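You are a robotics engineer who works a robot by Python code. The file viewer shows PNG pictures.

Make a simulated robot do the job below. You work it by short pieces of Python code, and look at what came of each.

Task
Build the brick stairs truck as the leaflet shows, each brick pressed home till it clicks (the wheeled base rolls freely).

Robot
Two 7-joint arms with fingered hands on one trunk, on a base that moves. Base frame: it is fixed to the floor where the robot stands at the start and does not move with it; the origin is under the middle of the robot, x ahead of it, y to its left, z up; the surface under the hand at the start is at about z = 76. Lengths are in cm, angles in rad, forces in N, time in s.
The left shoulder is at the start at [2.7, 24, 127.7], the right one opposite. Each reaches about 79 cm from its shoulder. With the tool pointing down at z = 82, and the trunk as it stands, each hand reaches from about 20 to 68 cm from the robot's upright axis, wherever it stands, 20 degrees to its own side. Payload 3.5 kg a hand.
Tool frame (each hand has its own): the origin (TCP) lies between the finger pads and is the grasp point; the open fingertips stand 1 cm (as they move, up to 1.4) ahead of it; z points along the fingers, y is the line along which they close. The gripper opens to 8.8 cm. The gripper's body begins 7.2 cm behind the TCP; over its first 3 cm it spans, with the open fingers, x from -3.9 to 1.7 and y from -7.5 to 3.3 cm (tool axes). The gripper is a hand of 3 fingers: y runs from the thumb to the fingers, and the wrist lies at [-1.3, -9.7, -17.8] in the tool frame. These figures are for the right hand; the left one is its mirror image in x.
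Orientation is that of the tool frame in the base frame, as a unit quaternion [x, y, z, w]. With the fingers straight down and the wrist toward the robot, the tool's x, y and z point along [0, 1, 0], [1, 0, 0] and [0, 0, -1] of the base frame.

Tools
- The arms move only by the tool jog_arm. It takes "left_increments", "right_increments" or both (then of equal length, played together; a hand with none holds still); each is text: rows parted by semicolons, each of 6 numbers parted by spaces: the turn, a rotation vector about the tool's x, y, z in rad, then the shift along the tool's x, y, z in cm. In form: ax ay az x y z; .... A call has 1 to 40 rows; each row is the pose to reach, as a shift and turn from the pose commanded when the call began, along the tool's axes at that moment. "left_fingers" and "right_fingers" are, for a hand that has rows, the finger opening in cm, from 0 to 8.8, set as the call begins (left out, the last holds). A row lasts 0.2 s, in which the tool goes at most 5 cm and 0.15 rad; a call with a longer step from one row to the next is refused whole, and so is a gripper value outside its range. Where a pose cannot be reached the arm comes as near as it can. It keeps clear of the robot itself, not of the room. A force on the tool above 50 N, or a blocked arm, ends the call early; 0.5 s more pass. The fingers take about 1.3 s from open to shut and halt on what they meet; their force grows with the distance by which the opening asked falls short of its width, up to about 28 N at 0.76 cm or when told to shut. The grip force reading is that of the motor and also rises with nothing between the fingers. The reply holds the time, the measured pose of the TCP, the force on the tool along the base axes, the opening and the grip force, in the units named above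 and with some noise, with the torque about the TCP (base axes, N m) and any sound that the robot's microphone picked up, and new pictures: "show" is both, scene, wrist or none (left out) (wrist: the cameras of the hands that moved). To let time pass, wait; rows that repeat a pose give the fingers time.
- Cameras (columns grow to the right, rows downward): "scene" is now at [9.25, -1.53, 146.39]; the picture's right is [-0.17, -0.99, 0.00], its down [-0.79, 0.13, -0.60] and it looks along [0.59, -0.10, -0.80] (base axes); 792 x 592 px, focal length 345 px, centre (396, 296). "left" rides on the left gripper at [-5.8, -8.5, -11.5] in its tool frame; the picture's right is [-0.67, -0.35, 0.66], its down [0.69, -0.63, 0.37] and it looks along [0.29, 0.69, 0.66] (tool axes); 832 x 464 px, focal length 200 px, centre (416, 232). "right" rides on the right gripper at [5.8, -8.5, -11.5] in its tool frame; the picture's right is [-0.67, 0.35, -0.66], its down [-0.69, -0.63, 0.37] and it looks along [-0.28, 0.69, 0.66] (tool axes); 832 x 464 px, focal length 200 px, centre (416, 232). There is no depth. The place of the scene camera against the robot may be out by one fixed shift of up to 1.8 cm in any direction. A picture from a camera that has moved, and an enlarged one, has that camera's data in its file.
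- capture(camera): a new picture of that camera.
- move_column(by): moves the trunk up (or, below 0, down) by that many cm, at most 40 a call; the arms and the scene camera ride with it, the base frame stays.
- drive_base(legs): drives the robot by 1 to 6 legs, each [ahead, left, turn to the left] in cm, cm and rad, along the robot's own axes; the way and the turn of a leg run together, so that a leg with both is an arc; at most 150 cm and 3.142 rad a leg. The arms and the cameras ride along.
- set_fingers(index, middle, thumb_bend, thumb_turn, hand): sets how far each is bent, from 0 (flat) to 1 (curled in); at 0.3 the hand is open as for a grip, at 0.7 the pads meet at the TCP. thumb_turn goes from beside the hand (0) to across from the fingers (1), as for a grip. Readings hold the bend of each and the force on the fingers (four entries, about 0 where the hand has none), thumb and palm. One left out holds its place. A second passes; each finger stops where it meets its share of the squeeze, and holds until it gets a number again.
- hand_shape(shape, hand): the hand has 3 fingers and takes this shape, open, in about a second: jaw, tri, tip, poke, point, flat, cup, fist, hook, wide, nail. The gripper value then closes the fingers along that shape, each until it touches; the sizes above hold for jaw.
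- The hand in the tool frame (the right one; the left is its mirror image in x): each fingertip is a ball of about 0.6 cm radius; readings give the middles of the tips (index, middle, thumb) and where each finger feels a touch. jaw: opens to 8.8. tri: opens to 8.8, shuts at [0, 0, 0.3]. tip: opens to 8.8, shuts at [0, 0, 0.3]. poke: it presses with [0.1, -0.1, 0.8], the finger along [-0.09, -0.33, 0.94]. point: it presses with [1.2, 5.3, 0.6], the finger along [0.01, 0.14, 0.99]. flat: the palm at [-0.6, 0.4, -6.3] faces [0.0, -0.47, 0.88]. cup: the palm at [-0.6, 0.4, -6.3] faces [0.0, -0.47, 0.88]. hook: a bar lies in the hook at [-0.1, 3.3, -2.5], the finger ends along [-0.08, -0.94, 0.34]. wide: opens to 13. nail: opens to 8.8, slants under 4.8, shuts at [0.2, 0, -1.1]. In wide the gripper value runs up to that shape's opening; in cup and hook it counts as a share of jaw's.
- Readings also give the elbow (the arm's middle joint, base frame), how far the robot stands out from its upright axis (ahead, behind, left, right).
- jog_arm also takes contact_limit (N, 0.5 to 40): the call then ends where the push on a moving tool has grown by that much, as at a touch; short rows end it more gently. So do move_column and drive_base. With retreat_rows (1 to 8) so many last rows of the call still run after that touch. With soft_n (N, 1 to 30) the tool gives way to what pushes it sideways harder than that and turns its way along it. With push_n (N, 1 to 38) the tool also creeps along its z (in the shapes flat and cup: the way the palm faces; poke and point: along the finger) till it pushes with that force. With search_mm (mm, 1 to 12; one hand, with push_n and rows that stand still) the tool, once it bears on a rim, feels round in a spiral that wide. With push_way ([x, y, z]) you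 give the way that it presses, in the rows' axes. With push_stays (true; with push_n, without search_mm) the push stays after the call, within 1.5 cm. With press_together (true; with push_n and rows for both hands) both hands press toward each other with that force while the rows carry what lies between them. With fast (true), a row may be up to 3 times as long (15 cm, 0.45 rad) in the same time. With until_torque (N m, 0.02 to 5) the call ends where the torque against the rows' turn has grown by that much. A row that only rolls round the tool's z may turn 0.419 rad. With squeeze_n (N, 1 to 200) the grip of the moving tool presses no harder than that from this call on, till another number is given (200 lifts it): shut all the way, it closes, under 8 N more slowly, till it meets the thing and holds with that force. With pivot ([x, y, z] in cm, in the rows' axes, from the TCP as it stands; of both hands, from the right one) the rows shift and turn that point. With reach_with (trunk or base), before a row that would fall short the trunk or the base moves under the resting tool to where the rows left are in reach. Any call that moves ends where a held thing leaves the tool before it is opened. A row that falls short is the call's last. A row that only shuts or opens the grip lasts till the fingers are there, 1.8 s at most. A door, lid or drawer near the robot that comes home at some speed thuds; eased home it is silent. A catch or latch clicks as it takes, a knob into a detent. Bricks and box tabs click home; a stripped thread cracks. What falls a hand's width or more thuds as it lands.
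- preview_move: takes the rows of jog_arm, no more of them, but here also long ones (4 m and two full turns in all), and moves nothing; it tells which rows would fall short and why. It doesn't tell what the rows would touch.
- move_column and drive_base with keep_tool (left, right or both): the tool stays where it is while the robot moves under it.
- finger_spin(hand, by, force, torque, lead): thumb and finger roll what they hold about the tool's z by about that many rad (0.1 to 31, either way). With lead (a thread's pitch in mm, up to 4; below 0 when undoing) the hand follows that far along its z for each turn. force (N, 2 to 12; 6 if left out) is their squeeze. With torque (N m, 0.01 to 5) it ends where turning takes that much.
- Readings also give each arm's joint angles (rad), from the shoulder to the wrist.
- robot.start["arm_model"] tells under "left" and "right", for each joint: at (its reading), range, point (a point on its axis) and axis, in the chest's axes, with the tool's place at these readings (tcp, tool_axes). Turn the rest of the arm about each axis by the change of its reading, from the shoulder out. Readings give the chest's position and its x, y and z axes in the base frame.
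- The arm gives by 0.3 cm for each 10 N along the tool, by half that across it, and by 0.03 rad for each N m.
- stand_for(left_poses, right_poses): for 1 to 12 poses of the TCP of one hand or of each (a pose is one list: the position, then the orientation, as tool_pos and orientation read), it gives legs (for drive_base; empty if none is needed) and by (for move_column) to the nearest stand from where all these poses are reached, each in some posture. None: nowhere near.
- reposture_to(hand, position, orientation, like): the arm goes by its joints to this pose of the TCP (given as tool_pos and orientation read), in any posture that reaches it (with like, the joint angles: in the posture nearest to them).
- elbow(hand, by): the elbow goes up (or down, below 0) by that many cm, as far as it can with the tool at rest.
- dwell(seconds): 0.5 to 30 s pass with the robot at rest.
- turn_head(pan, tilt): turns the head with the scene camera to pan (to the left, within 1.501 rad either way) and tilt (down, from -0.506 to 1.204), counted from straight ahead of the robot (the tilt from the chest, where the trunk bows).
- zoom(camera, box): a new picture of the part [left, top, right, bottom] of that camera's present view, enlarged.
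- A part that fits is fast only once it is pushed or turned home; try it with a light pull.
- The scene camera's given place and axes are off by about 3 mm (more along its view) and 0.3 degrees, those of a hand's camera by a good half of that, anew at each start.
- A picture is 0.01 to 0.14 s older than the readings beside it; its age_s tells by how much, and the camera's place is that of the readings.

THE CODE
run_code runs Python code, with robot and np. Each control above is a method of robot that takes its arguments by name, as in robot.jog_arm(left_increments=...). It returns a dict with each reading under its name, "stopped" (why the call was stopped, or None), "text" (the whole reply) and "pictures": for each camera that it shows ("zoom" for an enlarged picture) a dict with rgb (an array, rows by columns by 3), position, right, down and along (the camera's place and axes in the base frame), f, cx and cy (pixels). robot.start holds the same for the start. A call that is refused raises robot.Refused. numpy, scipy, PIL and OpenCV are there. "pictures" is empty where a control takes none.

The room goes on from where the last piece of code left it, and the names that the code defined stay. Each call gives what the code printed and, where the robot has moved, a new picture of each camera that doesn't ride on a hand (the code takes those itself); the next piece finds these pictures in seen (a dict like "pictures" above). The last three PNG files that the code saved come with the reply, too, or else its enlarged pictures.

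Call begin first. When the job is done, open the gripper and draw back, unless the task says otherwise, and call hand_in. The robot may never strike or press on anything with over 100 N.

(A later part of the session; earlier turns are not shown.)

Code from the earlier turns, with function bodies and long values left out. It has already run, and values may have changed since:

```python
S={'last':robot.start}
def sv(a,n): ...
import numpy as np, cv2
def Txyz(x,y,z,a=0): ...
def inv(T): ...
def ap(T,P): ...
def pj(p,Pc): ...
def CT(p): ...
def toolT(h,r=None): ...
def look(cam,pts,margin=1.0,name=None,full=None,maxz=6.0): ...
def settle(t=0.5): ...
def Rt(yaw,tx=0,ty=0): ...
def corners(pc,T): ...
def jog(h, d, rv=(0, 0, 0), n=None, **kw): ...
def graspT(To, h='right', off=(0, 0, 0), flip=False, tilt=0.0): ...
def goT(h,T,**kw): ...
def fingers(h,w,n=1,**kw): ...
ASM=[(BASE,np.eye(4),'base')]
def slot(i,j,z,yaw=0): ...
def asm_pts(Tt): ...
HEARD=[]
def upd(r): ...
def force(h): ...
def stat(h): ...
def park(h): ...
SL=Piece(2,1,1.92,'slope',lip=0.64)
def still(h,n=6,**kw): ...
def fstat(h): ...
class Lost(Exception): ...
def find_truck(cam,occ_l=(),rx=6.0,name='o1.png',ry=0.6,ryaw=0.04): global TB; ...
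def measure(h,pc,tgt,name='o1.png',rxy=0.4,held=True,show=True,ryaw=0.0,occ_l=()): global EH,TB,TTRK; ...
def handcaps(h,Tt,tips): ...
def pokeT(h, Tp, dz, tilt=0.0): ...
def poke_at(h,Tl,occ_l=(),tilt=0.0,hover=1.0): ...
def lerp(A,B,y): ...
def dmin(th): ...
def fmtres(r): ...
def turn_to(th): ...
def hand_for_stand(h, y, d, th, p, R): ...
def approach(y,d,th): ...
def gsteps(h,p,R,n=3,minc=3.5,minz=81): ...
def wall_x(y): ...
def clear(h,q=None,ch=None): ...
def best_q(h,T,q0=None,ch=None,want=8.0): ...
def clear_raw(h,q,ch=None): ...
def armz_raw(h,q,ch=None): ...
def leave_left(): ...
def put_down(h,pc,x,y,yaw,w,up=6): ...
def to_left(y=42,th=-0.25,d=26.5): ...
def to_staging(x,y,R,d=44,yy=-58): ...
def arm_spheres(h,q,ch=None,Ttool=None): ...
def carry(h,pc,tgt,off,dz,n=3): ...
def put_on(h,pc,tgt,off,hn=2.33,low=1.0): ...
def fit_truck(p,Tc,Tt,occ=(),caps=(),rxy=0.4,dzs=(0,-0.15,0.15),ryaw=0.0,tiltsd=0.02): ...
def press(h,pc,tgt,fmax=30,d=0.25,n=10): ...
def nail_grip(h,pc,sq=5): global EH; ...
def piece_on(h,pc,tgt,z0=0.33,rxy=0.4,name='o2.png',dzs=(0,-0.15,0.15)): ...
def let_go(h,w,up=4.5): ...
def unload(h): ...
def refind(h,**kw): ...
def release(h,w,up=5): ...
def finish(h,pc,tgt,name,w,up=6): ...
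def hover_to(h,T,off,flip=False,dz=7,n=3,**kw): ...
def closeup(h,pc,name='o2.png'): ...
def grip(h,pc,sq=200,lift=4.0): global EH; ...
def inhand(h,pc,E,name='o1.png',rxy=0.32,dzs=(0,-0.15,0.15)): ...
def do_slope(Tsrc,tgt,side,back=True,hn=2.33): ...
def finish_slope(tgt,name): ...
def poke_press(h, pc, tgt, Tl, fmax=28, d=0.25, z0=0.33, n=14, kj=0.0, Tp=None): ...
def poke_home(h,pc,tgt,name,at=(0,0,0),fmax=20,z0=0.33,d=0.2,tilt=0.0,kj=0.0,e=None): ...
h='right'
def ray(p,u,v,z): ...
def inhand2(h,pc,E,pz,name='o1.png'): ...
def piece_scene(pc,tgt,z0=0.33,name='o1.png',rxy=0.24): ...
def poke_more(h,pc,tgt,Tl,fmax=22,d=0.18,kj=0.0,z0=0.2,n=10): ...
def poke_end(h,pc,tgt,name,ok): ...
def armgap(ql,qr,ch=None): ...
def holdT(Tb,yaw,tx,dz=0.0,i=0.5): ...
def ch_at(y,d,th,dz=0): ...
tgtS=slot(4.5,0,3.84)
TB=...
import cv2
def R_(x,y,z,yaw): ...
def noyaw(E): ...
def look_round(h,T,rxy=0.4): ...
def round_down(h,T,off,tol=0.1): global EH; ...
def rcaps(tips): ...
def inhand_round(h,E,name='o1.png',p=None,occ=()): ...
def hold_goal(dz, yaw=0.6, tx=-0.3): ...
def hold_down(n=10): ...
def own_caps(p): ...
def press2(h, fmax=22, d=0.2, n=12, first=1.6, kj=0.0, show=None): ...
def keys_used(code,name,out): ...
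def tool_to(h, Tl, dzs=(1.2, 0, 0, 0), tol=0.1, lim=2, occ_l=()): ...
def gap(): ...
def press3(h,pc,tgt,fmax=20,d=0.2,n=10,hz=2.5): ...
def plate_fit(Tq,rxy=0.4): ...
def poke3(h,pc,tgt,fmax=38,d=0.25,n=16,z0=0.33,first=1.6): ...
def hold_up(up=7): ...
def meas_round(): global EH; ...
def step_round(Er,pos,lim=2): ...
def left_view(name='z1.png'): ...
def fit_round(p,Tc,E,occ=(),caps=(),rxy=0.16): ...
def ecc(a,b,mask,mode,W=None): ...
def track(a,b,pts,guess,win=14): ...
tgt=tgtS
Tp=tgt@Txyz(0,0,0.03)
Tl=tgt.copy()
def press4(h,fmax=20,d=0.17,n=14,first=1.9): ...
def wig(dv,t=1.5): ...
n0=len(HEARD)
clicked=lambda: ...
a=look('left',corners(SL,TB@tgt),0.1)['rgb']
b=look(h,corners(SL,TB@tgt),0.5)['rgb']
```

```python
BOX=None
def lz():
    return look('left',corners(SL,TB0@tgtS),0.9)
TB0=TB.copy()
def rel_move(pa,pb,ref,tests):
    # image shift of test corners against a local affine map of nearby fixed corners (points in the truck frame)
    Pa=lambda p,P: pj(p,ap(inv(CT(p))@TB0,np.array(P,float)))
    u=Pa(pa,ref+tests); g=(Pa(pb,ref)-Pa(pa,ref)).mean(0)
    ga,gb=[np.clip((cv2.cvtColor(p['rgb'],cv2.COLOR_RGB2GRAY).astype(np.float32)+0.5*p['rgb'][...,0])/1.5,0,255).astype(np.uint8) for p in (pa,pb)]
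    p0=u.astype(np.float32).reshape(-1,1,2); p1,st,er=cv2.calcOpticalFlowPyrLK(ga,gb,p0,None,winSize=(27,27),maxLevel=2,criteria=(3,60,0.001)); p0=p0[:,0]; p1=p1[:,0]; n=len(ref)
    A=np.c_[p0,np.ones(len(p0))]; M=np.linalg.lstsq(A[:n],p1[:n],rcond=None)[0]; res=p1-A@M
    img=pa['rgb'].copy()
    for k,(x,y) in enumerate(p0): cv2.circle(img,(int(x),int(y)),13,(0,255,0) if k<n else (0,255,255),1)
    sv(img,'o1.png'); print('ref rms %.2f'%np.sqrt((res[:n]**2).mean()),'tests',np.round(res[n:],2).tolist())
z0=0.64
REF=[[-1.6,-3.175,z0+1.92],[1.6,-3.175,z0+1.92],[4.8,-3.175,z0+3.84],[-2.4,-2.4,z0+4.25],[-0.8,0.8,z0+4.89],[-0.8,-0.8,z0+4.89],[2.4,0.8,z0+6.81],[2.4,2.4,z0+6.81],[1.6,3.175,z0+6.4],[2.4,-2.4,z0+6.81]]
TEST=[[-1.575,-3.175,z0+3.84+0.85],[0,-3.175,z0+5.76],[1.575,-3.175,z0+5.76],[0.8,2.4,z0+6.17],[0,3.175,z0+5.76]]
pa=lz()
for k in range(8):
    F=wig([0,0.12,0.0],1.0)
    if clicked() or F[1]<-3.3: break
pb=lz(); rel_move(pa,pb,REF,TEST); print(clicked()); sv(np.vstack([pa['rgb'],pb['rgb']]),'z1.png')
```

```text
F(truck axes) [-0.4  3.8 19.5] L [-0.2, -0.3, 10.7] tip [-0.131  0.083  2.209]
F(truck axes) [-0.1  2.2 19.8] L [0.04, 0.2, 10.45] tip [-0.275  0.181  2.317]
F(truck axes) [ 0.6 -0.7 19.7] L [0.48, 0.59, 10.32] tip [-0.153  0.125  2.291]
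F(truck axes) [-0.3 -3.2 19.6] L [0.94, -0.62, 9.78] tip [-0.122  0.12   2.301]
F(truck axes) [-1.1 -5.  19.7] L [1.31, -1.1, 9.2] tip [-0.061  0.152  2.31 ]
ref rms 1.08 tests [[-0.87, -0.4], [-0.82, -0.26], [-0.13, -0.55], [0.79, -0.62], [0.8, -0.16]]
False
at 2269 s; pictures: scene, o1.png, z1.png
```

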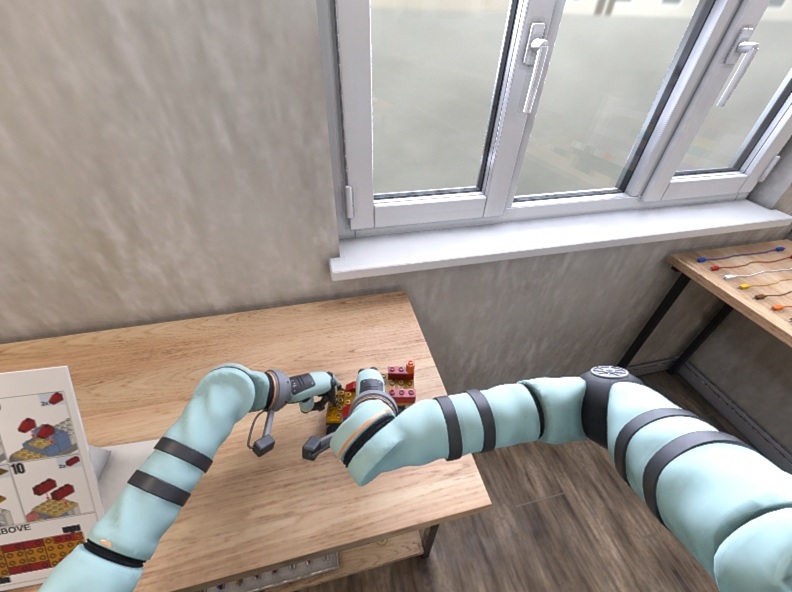

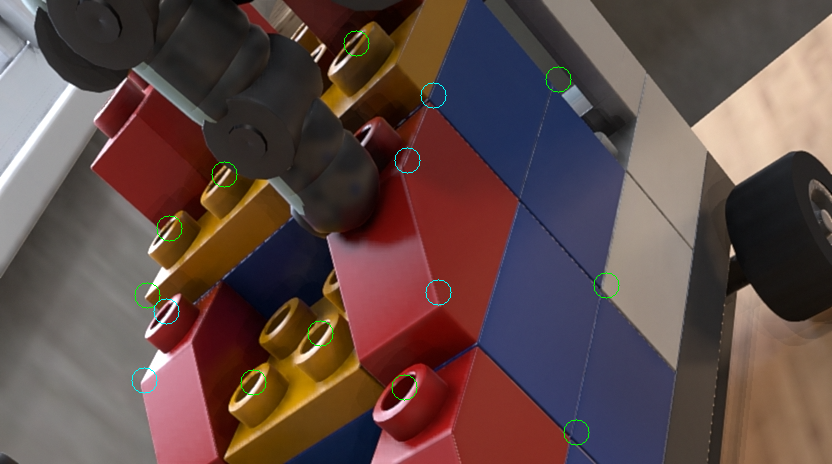

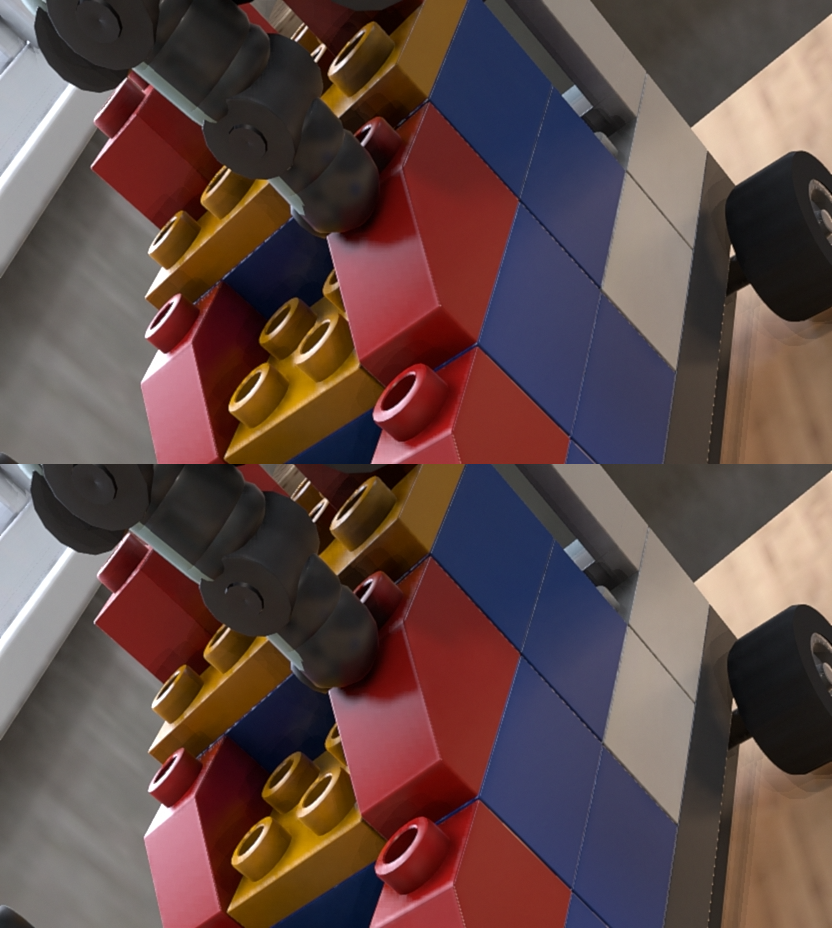

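```python
for k in range(5):
    F=wig([0,-0.1,0.0],0.6)
    if F[1]>0.5: break
unload(h); jog(h,[0,0,0.6],n=2); jog(h,[0,0,1.2]); settle(); print(clicked())
pr2=look(h,corners(SL,TB@tgt),0.5); pl4=lz(); sv(np.vstack([pr2['rgb'],pl4['rgb']]),'z1.png')
jog(h,[0,0,3.5]); ASM.append((SL,tgtS,'slope45near'))
upd(robot.hand_shape(shape='tip',hand=h)); fingers(h,2.4,squeeze_n=10)
tgtF=slot(4.5,3,3.84); goT(h,TB@graspT(tgtF,h,(0.25,0,2.05+3.2))); settle(); gap()
tool_to(h,graspT(tgtF,h,(0.25,0,2.08))); fstat(h); gap()
```

```text
F(truck axes) [-1.1 -5.7 19.9] L [1.65, -1.17, 9.26] tip [-0.178  0.201  2.352]
F(truck axes) [-3.2 -0.5 12.1] L [-0.61, -2.8, 10.41] tip [0.036 0.435 1.882]
F(truck axes) [-3.5  1.9 14.1] L [-1.03, -3.19, 10.49] tip [-0.039  0.426  1.945]
False
arms (3.0, 'fing', 'thumb') L [-1.45, 0.2, 10.1] [63.04, -23.65, 80.48] (7.2, 'fore')
[-0.169  0.322  2.169]
[0.095 0.024 1.148]
[-0.026  0.032  0.047]
[64.46, -31.28, 85.04] w 2.62 F [-0.09, -0.02, 0.14] ff [0.0, 0.0, 0.0, 0.0, 0.0, 0.0] tips [[0.0, 1.78, 0.27], [-0.79, -0.27, -3.95], [-0.01, -1.9, 0.17]] touch None
arms (2.8, 'fing', 'thumb') L [-1.41, 0.07, 9.95] [63.06, -23.65, 80.48] (7.2, 'fore')
at 2287 s; pictures: scene, z1.png, o1.png
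```

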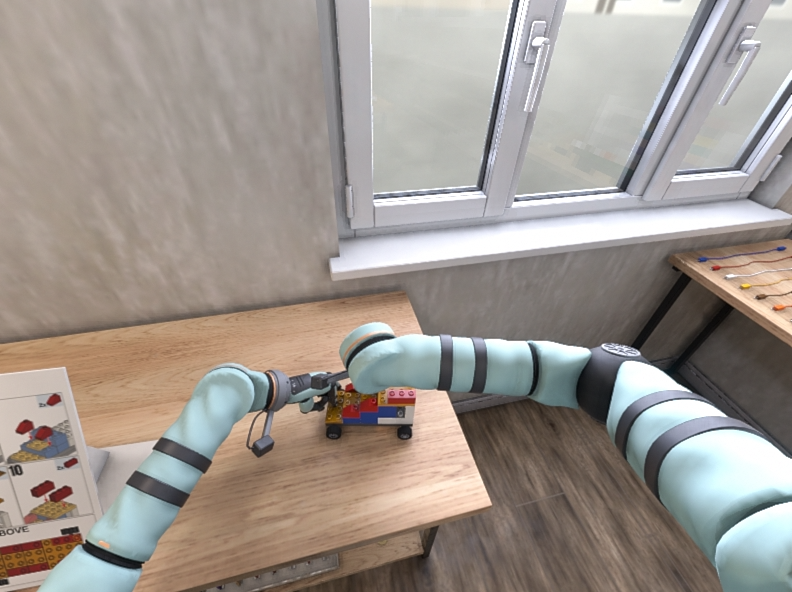

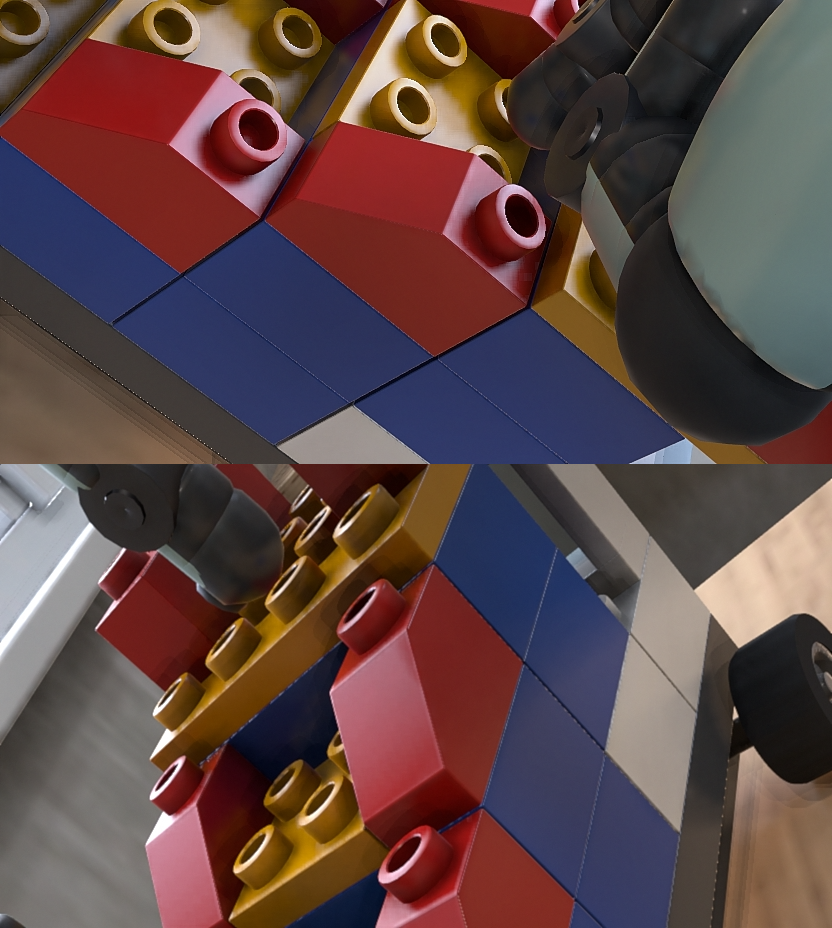

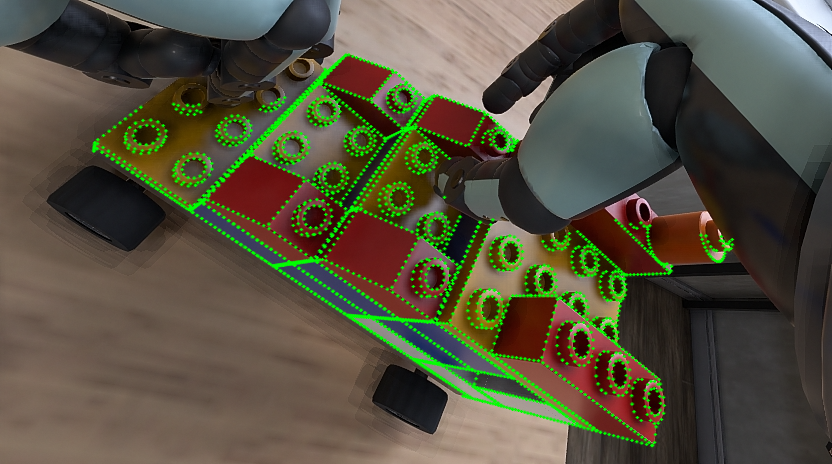

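```python
TB0=TB.copy()
def rz(t): return look(h,corners(SL,TB0@t),0.6)
def lz2(t): return look('left',corners(SL,TB0@t),0.3)
ra,la=rz(tgtF),lz2(tgtF)
still(h,8,w=0,squeeze_n=9); fstat(h); rb,lb=rz(tgtF),lz2(tgtF)
for k in range(5):
    jog(h,[0,0,0.12]); r=settle(1.0); F=r[h+'_mean force']; print(F,r['left_mean force'])
    if F[2]<-3.0: break
settle(1.5); print(S['last'][h+'_mean force']); rc,lc=rz(tgtF),lz2(tgtF)
sv(np.vstack([rb['rgb'],rc['rgb']]),'z1.png'); sv(np.vstack([lb['rgb'],lc['rgb']]),'z2.png')
```

```text
[64.48, -31.29, 85.03] w 1.29 F [0.79, 0.07, 0.23] ff [8.2, 0.0, 0.0, 0.0, 7.4, 0.0] tips [[0.15, 1.14, 0.24], [-0.68, -0.19, -4.9], [0.0, -1.18, 0.2]] touch [[0.09, 0.88, 0.36], None, [-0.03, -0.7, 0.22]]
[-0.39, 0.0, -1.2] [-0.93, 0.12, 10.28]
[-0.35, 0.19, -2.73] [-1.29, 0.22, 10.04]
[-0.78, 1.19, -2.85] [-1.23, -0.65, 10.09]
   >> 2295.6 heard: pop
[-0.22, 0.66, -3.49] [-1.65, -0.56, 10.27]
[-0.42, 1.12, -3.59]
at 2298 s; pictures: scene, z1.png, z2.png
```

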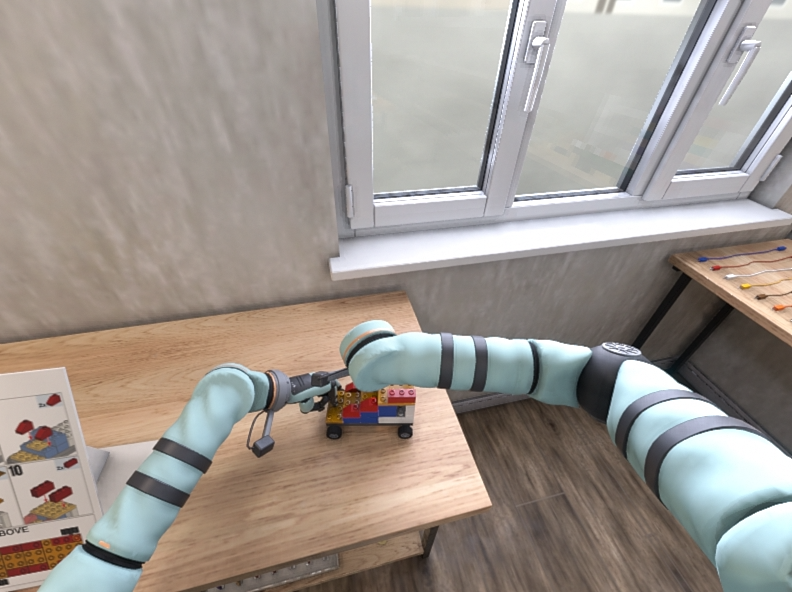

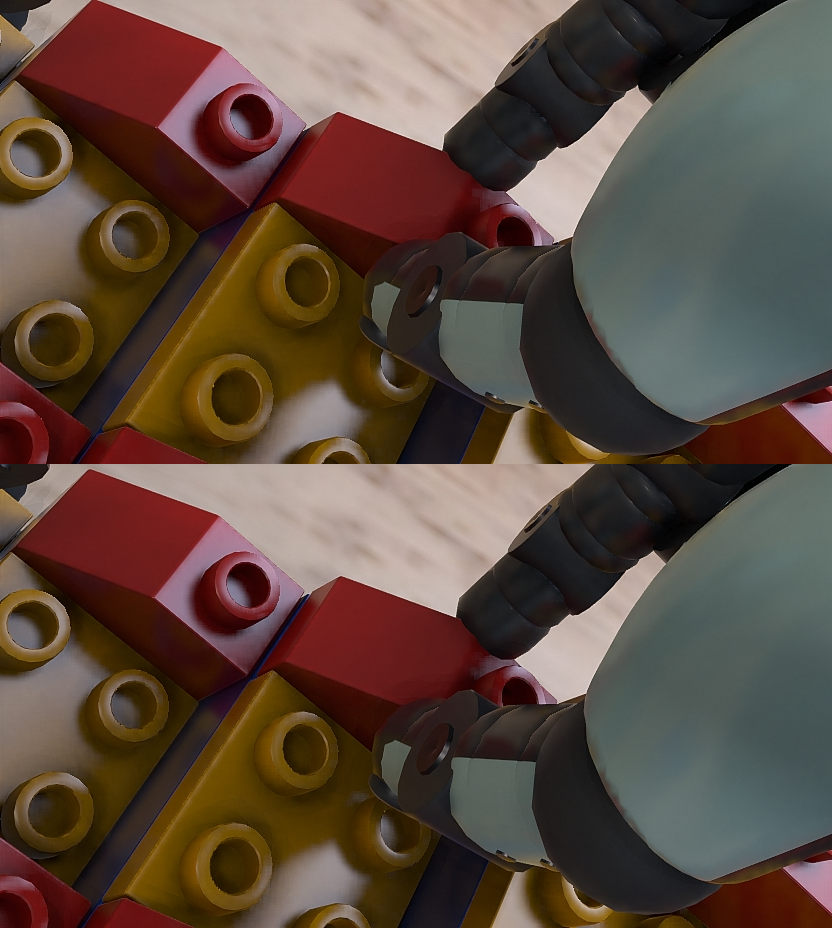

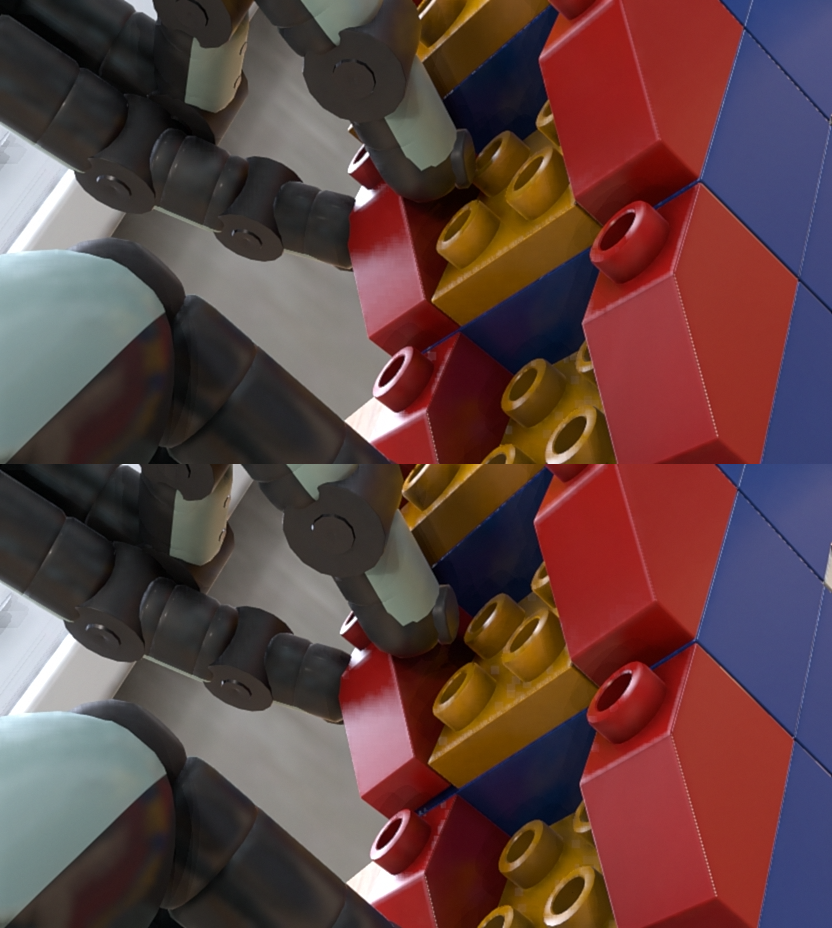

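```python
n0=len(HEARD); tgt=tgtF
for k in range(9):
    F=np.array(S['last'][h+'_mean force']); lat=np.clip(0.03*F[:2],-0.06,0.06); jog(h,[lat[0],lat[1],-0.15]); r=settle(1.5); F=r[h+'_mean force']; print(F,r['left_mean force'],r[h+'_finger forces'])
    if clicked() or F[2]>8.5: break
print(clicked()); rd,ld=rz(tgtF),lz2(tgtF); sv(np.vstack([rd['rgb'],ld['rgb']]),'z1.png')
```

```text
[-0.91, 1.13, -2.08] [-0.64, -0.75, 10.01] [7.7, 0.0, 0.1, 0.1, 8.3, 0.1]
[0.26, 0.72, 1.62] [-0.5, -0.57, 10.08] [8.5, 0.0, 0.0, 0.1, 8.3, 0.0]
[-0.54, 0.37, 4.05] [0.11, -0.15, 9.49] [8.3, 0.0, 0.1, 0.0, 9.0, 0.0]
[-0.73, 0.42, 5.34] [0.2, -0.43, 9.35] [8.4, 0.0, 0.0, 0.0, 9.2, 0.0]
   >> 2307.9 heard: click
[0.03, 0.45, 6.77] [0.01, 0.06, 9.15] [9.2, 0.0, 0.1, 0.0, 9.3, 0.0]
True
at 2308 s; pictures: scene, z1.png
```

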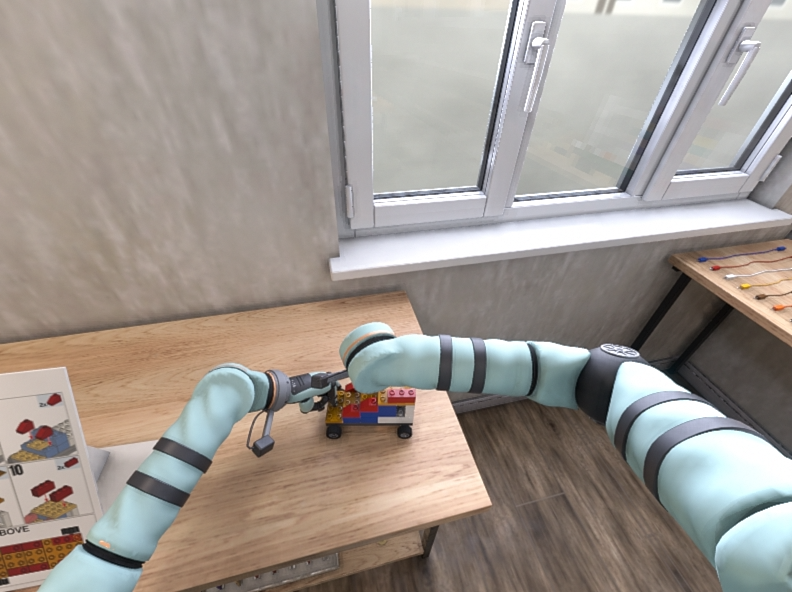

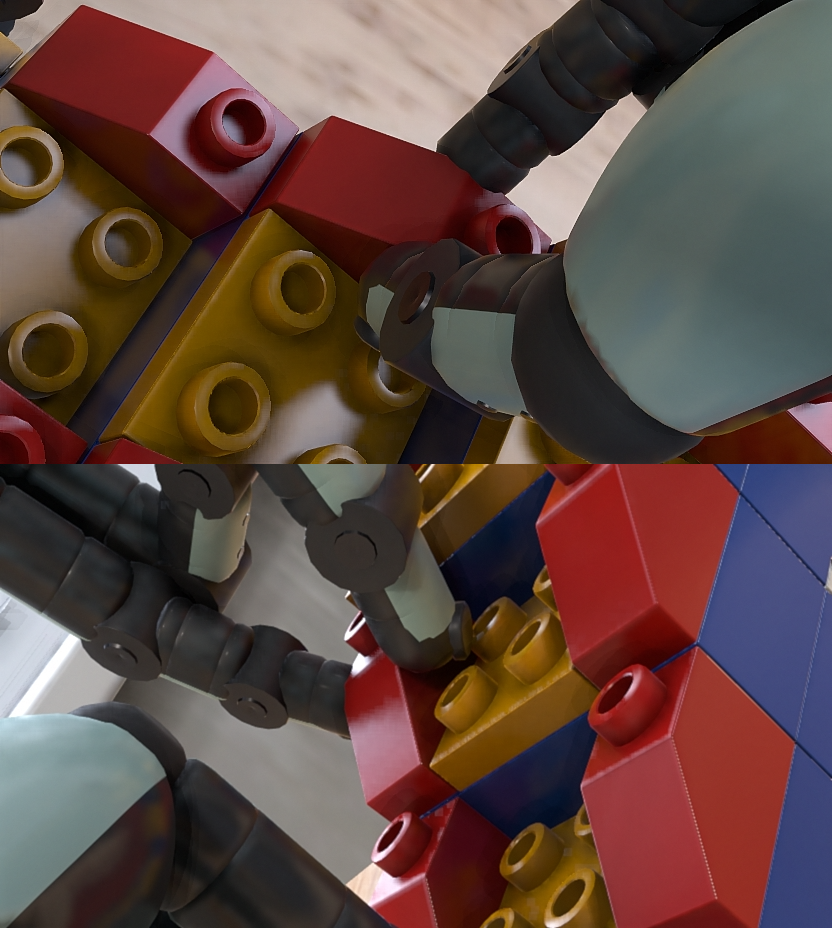

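```python
jog(h,[0,0,-0.12]); r=settle(1.5); print(r[h+'_mean force'],r[h+'_finger forces'])
jog(h,[0,0,0.14]); print(force(h)); fingers(h,2.3); fstat(h); jog(h,[0,0,1.5],contact_limit=3); jog(h,[0,0,2.0]); settle()
tgt=tgtS; goT(h,TB@graspT(tgtS,h,(0.25,0,2.08+3.4))); settle(); gap()
tool_to(h,graspT(tgtS,h,(0.25,0,2.1))); fstat(h); gap()
```

```text
[-0.15, -0.52, 8.12] [9.0, 0.0, 0.1, 0.1, 10.6, 0.1]
[-0.75 -0.13  4.29]
[64.56, -31.3, 84.99] w 2.25 F [0.07, 0.15, 0.16] ff [0.0, 0.1, 0.0, 0.0, 0.0, 0.1] tips [[0.02, 1.69, 0.47], [-0.65, -0.36, -4.04], [-0.02, -1.75, 0.26]] touch None
arms (3.2, 'fing', 'fing') L [-0.94, 0.15, 9.68] [63.06, -23.66, 80.48] (7.2, 'fore')
[-0.143  0.059  2.153]
[ 0.055 -0.209  1.358]
[ 0.024 -0.031 -0.013]
[59.85, -30.65, 85.07] w 2.59 F [-0.26, -0.18, 0.15] ff [0.1, 0.1, 0.0, 0.1, 0.1, 0.0] tips [[0.03, 1.72, 0.31], [-0.71, -0.27, -4.0], [-0.02, -1.75, 0.26]] touch None
arms (2.6, 'fing', 'fing') L [-0.74, -0.17, 9.93] [63.06, -23.66, 80.48] (7.2, 'fore')
at 2321 s; pictures: scene, o1.png
```

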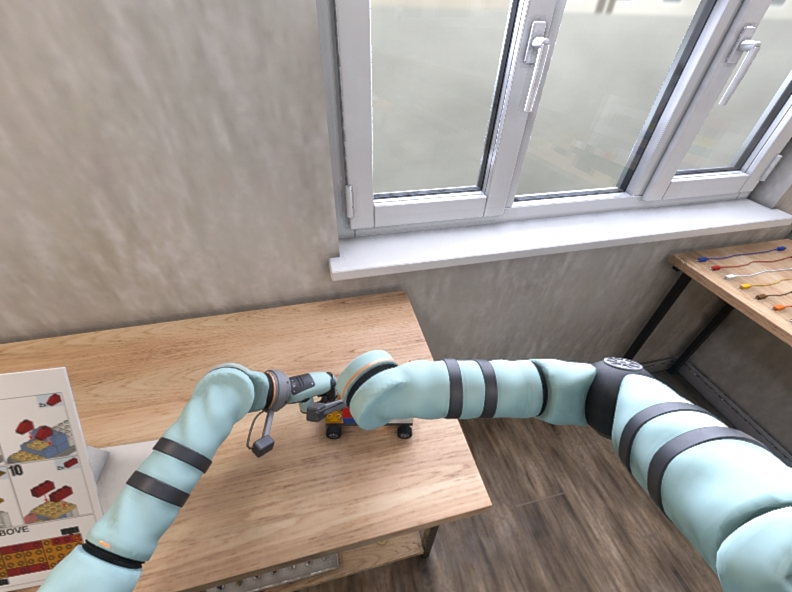

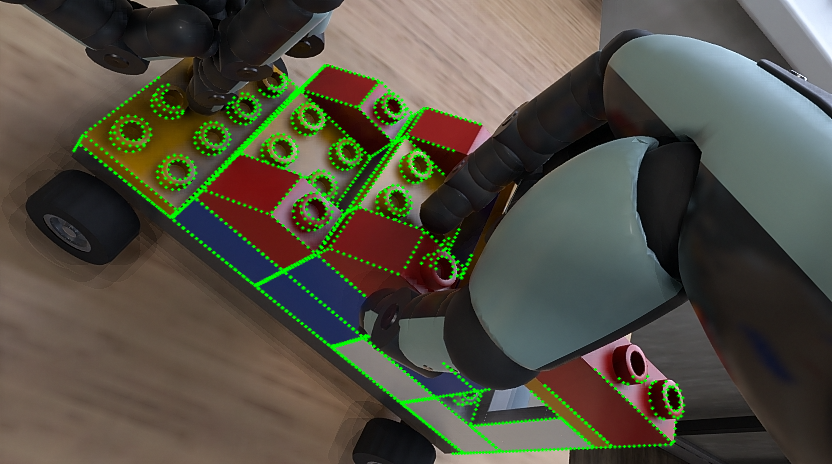

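```python
still(h,8,w=0,squeeze_n=9); fstat(h); n0=len(HEARD); popped=lambda: any('pop' in s for _,s in HEARD[n0:])
for k in range(6):
    F=np.array(S['last'][h+'_mean force']); lat=np.clip(0.02*F[:2],-0.04,0.04); jog(h,[lat[0],lat[1],0.11]); r=settle(1.5); F=r[h+'_mean force']; print(F,r['left_mean force'])
    if popped() or F[2]<-4.5: break
print('popped',popped()); a=lz()['rgb']; n1=len(HEARD)
for k in range(11):
    F=np.array(S['last'][h+'_mean force']); lat=np.clip(0.03*F[:2],-0.06,0.06); jog(h,[lat[0],lat[1],-0.15]); r=settle(1.5); F=r[h+'_mean force']; print(F,r['left_mean force'],r[h+'_finger forces'])
    if clicked() or F[2]>8.5: break
print('clicked',clicked()); sv(np.vstack([a,lz()['rgb']]),'z1.png')
```

```text
[59.85, -30.65, 85.07] w 1.23 F [-0.12, -0.41, 0.53] ff [7.9, 0.1, 0.1, 0.0, 8.0, 0.1] tips [[0.03, 1.12, 0.29], [-0.66, -0.1, -4.9], [0.04, -1.24, 0.23]] touch [[-0.04, 0.7, 0.29], None, [0.02, -0.76, 0.25]]
[1.03, -0.11, -1.22] [-0.83, 0.0, 10.12]
[0.16, -0.6, -2.42] [-0.7, 0.67, 10.17]
[0.27, 0.82, -3.12] [-1.62, -0.74, 10.25]
[0.87, 0.93, -3.68] [-1.26, -0.75, 10.12]
   >> 2332.8 heard: pop
[0.69, 1.06, -4.04] [-1.14, -1.09, 10.48]
popped True
[0.37, 0.17, -2.97] [-0.23, -0.43, 10.47] [7.9, 0.0, 0.1, 0.1, 7.5, 0.1]
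[0.5, 0.34, -2.66] [-0.62, -0.57, 10.25] [7.8, 0.0, 0.0, 0.0, 7.3, 0.0]
[0.38, -0.03, 0.14] [-0.3, -0.05, 9.87] [8.5, 0.0, 0.0, 0.0, 8.0, 0.0]
[-0.48, -0.15, 2.53] [0.17, 0.2, 9.68] [7.7, 0.0, 0.0, 0.0, 8.3, 0.0]
[-0.81, -0.79, 5.33] [0.75, 0.55, 9.46] [8.2, 0.0, 0.0, 0.0, 8.8, 0.1]
   >> 2344.6 heard: click
[-0.4, -0.26, 7.35] [0.12, 0.32, 9.38] [10.1, 0.0, 0.1, 0.0, 8.5, 0.0]
clicked True
at 2346 s; pictures: scene, z1.png
```

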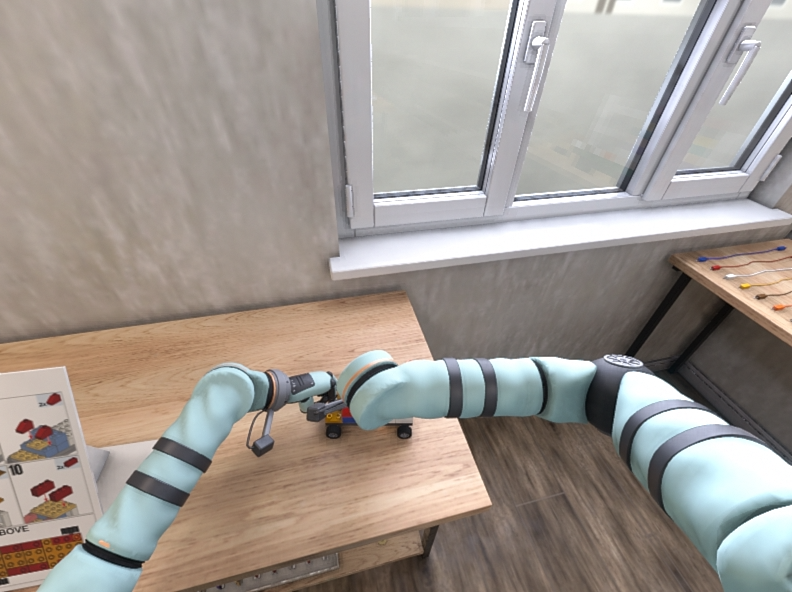

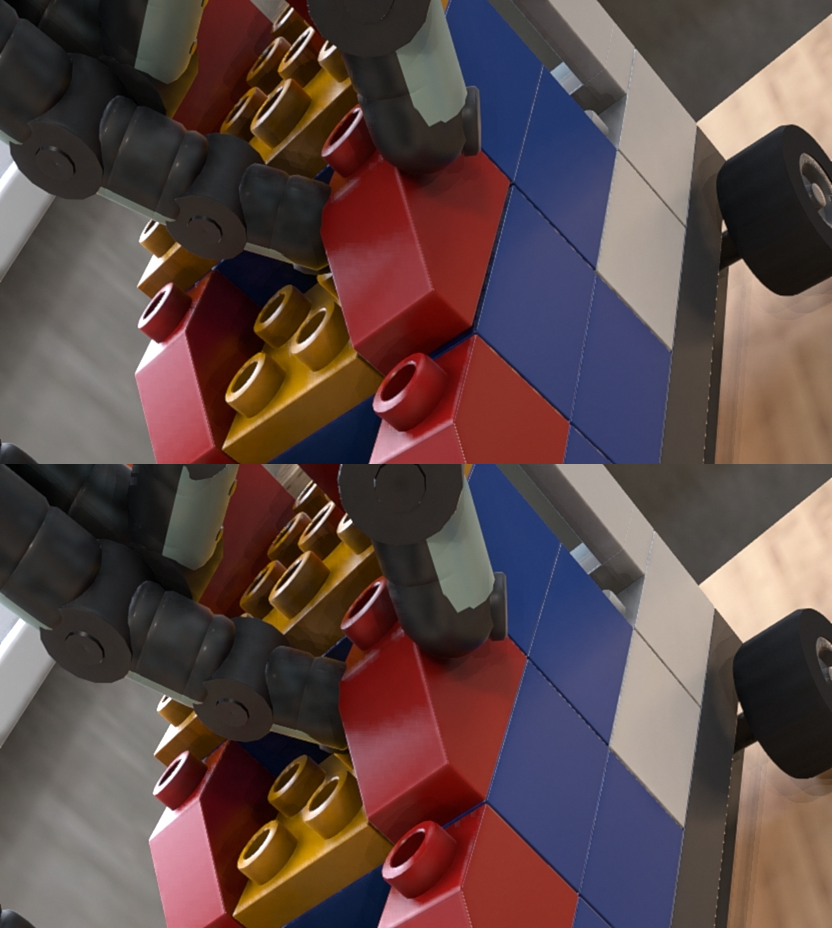

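```python
h='right'
print(force('right'),force('left'))
r=jog(h,[0,0,-0.10]); r=settle(1.5); print(r['text'])
```

```text
[-0.34  0.16  6.93] [0.59 0.39 9.29]
time: 2349.1
left_tool_pos: [63.06, -23.63, 80.47]
left_orientation: [0.962, 0.228, 0.031, 0.149]
left_ft_force: [0.4, 0.3, 9.2]
left_mean force: [0.61, 0.32, 8.96]
left_still pressing with: 10
left_moment: [-0.1, -0.01, 0.03]
left_width: 0.0
left_gripper_force: 0.0
left_shape: poke
left_bend: [0.68, 0.93, 1.0, 1.0]
left_finger forces: [9.9, 0.0, 0.0, 0.0, 0.0, 0.0]
left_fingertips: [[-0.06, 0.3, 0.27], [0.81, -0.34, -4.08], [-0.49, -0.23, -3.41]]
left_touch: [[-0.34, 0.47, 0.88], -, -]
left_joint angles: [0.621, 0.215, -0.45, 1.386, 1.358, -1.154, -0.461]
left_elbow: [31.58, 2.04, 92.7]
right_tool_pos: [59.85, -30.68, 84.92]
right_orientation: [0.751, 0.661, 0.003, -0.001]
right_ft_force: [0.7, -0.2, 10.2]
right_mean force: [0.57, -0.37, 9.78]
right_moment: [-0.01, 0.02, 0.02]
right_width: 1.28
right_gripper_force: 8.6
right_shape: tip
right_bend: [0.66, 1.0, 0.63, 1.0]
right_finger forces: [12.5, 0.0, 0.1, 0.0, 8.7, 0.0]
right_fingertips: [[0.08, 0.95, 0.28], [-0.66, -0.1, -4.9], [0.04, -1.31, 0.22]]
right_touch: [[-0.02, 0.74, 0.46], -, [0.0, -0.83, 0.26]]
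right_joint angles: [0.983, 0.627, -1.141, 1.923, 1.054, -2.004, 2.25]
right_elbow: [45.56, -59.01, 102.87]
trunk travel left (down, up): [-25.4, 20.1]
robot x, y, heading: [12.41, -27.43, 0.104]
stands out: [53.5, 26.1, 34.2, 41.2]
chest position: [12.73, -27.23, 117.77]
chest axes: [[0.9885, 0.1046, -0.1091], [-0.1053, 0.9944, 0.0], [0.1085, 0.0115, 0.994]]
head pan, tilt: [-0.251, 0.6]
stops so far: 1
at 2349 s; pictures: scene
```

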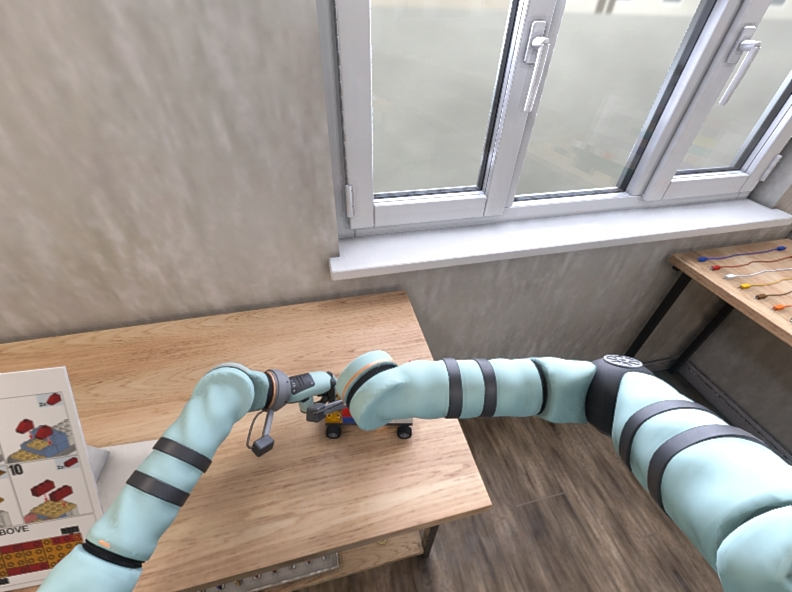

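```python
r=jog(h,[0,0,0.13]); settle(0.6); print(force('right'), S['last']['right_tool_pos'])
```

```text
[1.   0.26 6.16] [59.84, -30.74, 84.95]
at 2351 s; pictures: scene
```

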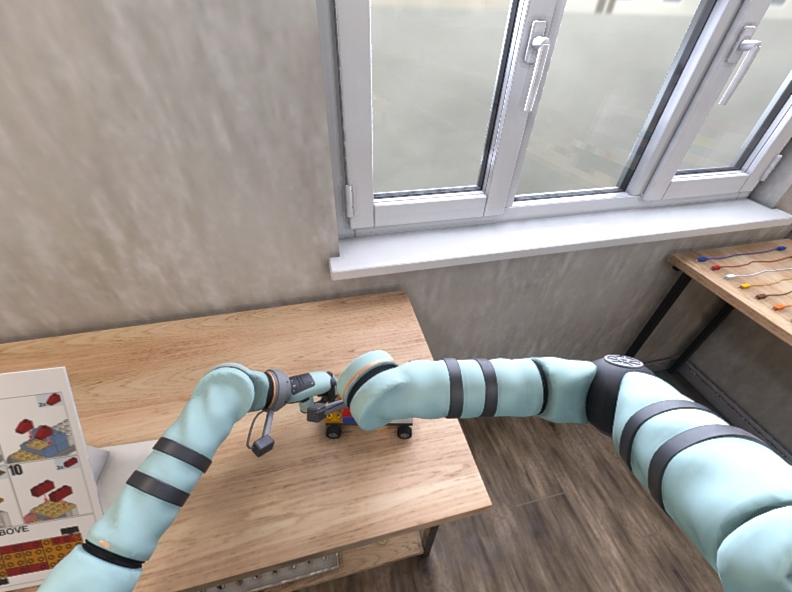

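```python
r=jog(h,[0,0,0.08]); settle(0.6); print(force('right'), S['last']['right_tool_pos'])
r=fingers(h,2.3); settle(0.8); print(force('right'), S['last']['right_width'], S['last']['right_finger forces'], HEARD[-2:])
```

```text
[ 1.15 -0.31  5.53] [59.84, -30.72, 84.96]
[-0.13  0.    0.54] 2.27 [0.7, 0.0, 0.0, 0.0, 0.1, 0.0] [(2332.8, 'heard: pop'), (2344.6, 'heard: click')]
at 2356 s; pictures: scene
```

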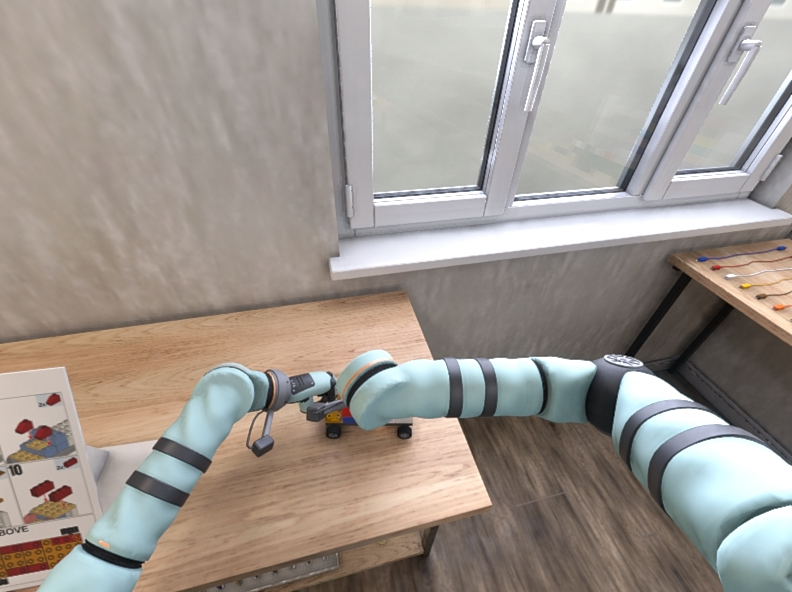

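```python
r=jog(h,[0,0,1.5],n=4,contact_limit=3); print(r['stopped'], r['right_finger forces'], r['right_tool_pos'])
if r['stopped'] is None and max(r['right_finger forces'])<0.3:
    r=jog(h,[0,0,8.5],n=5,contact_limit=4); print(r['stopped'], r['right_finger forces'], r['right_tool_pos'])
settle(0.5); print(HEARD[-2:]); stat(h)
p=look('left',asm_pts(TB),1.0,name='fin_l.png')
p=look('right',asm_pts(TB),1.0,name='fin_r.png')
```

```text
None [0.1, 0.0, 0.0, 0.0, 0.0, 0.0] [59.94, -30.62, 86.28]
None [0.0, 0.1, 0.0, 0.1, 0.0, 0.0] [59.83, -30.76, 94.85]
[(2332.8, 'heard: pop'), (2344.6, 'heard: click')]
right tcp [59.83, -30.76, 94.82] elbow [47.84, -58.93, 108.05] q [1.14, 0.677, -1.014, 2.054, 1.445, -2.299, 2.409] leaf (28.6, 'cam') armz 101.9
at 2361 s; pictures: scene, fin_l.png, fin_r.png
```

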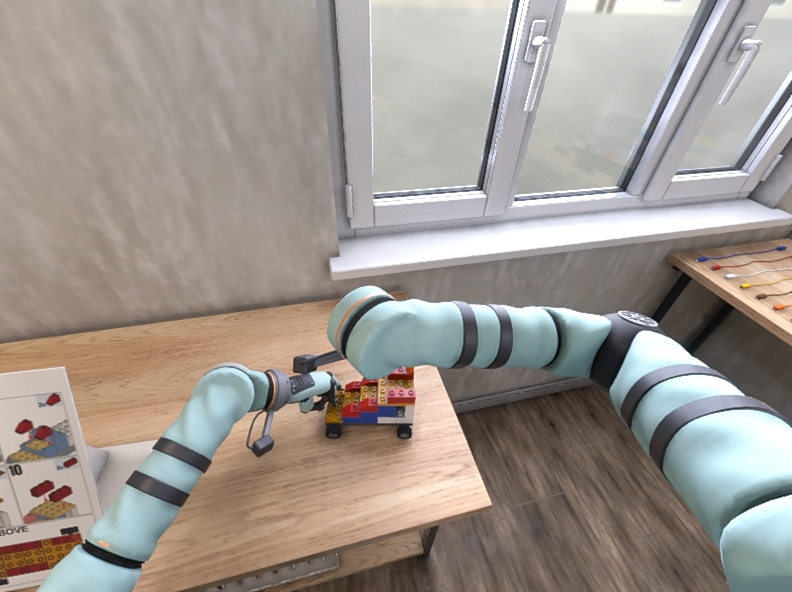

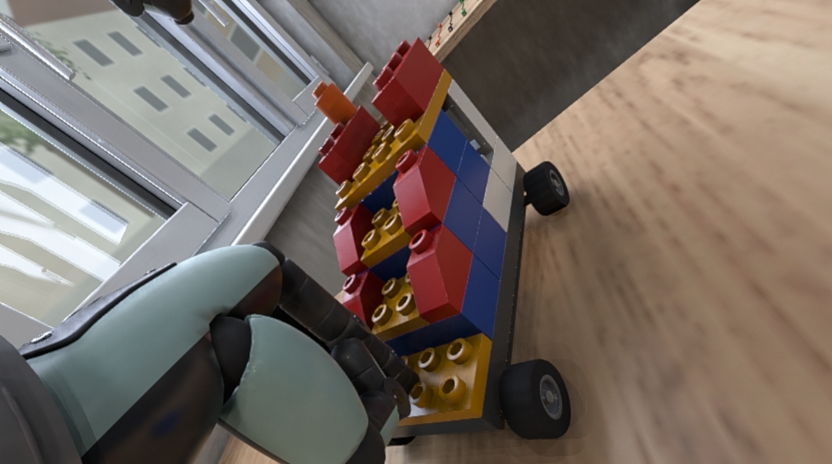

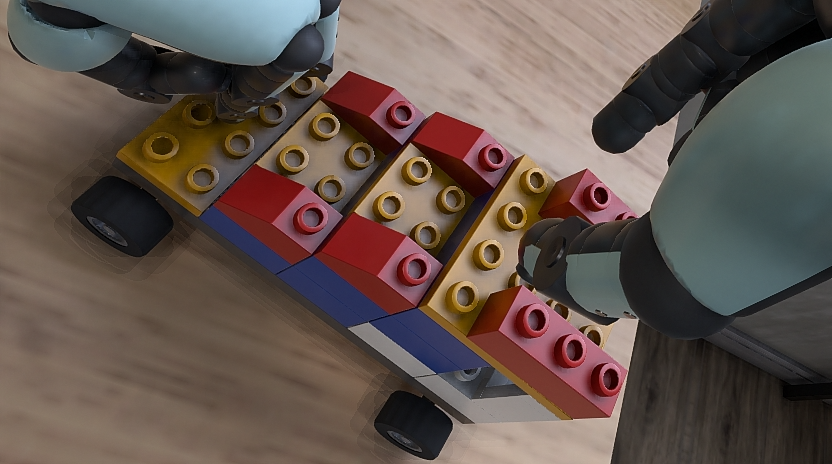

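```python
gsteps(h,[63,-46,97],Rt(0),2)
settle(0.5)
p=look('scene',asm_pts(TB),1.5,name='fin_s.png')
p=look('right',asm_pts(TB),1.0,name='fin_r.png')
p=look('left',asm_pts(TB),0.3,name='fin_l.png')
print(HEARD[-2:])
```

```text
right tcp [63.22, -46.39, 96.8] elbow [39.73, -72.75, 110.71] q [0.853, 1.155, -0.693, 2.15, 1.339, -1.761, 1.702] leaf (31.5, 'wall-fing') armz 104.7
[(2332.8, 'heard: pop'), (2344.6, 'heard: click')]
at 2365 s; pictures: scene, fin_s.png, fin_r.png, fin_l.png
```

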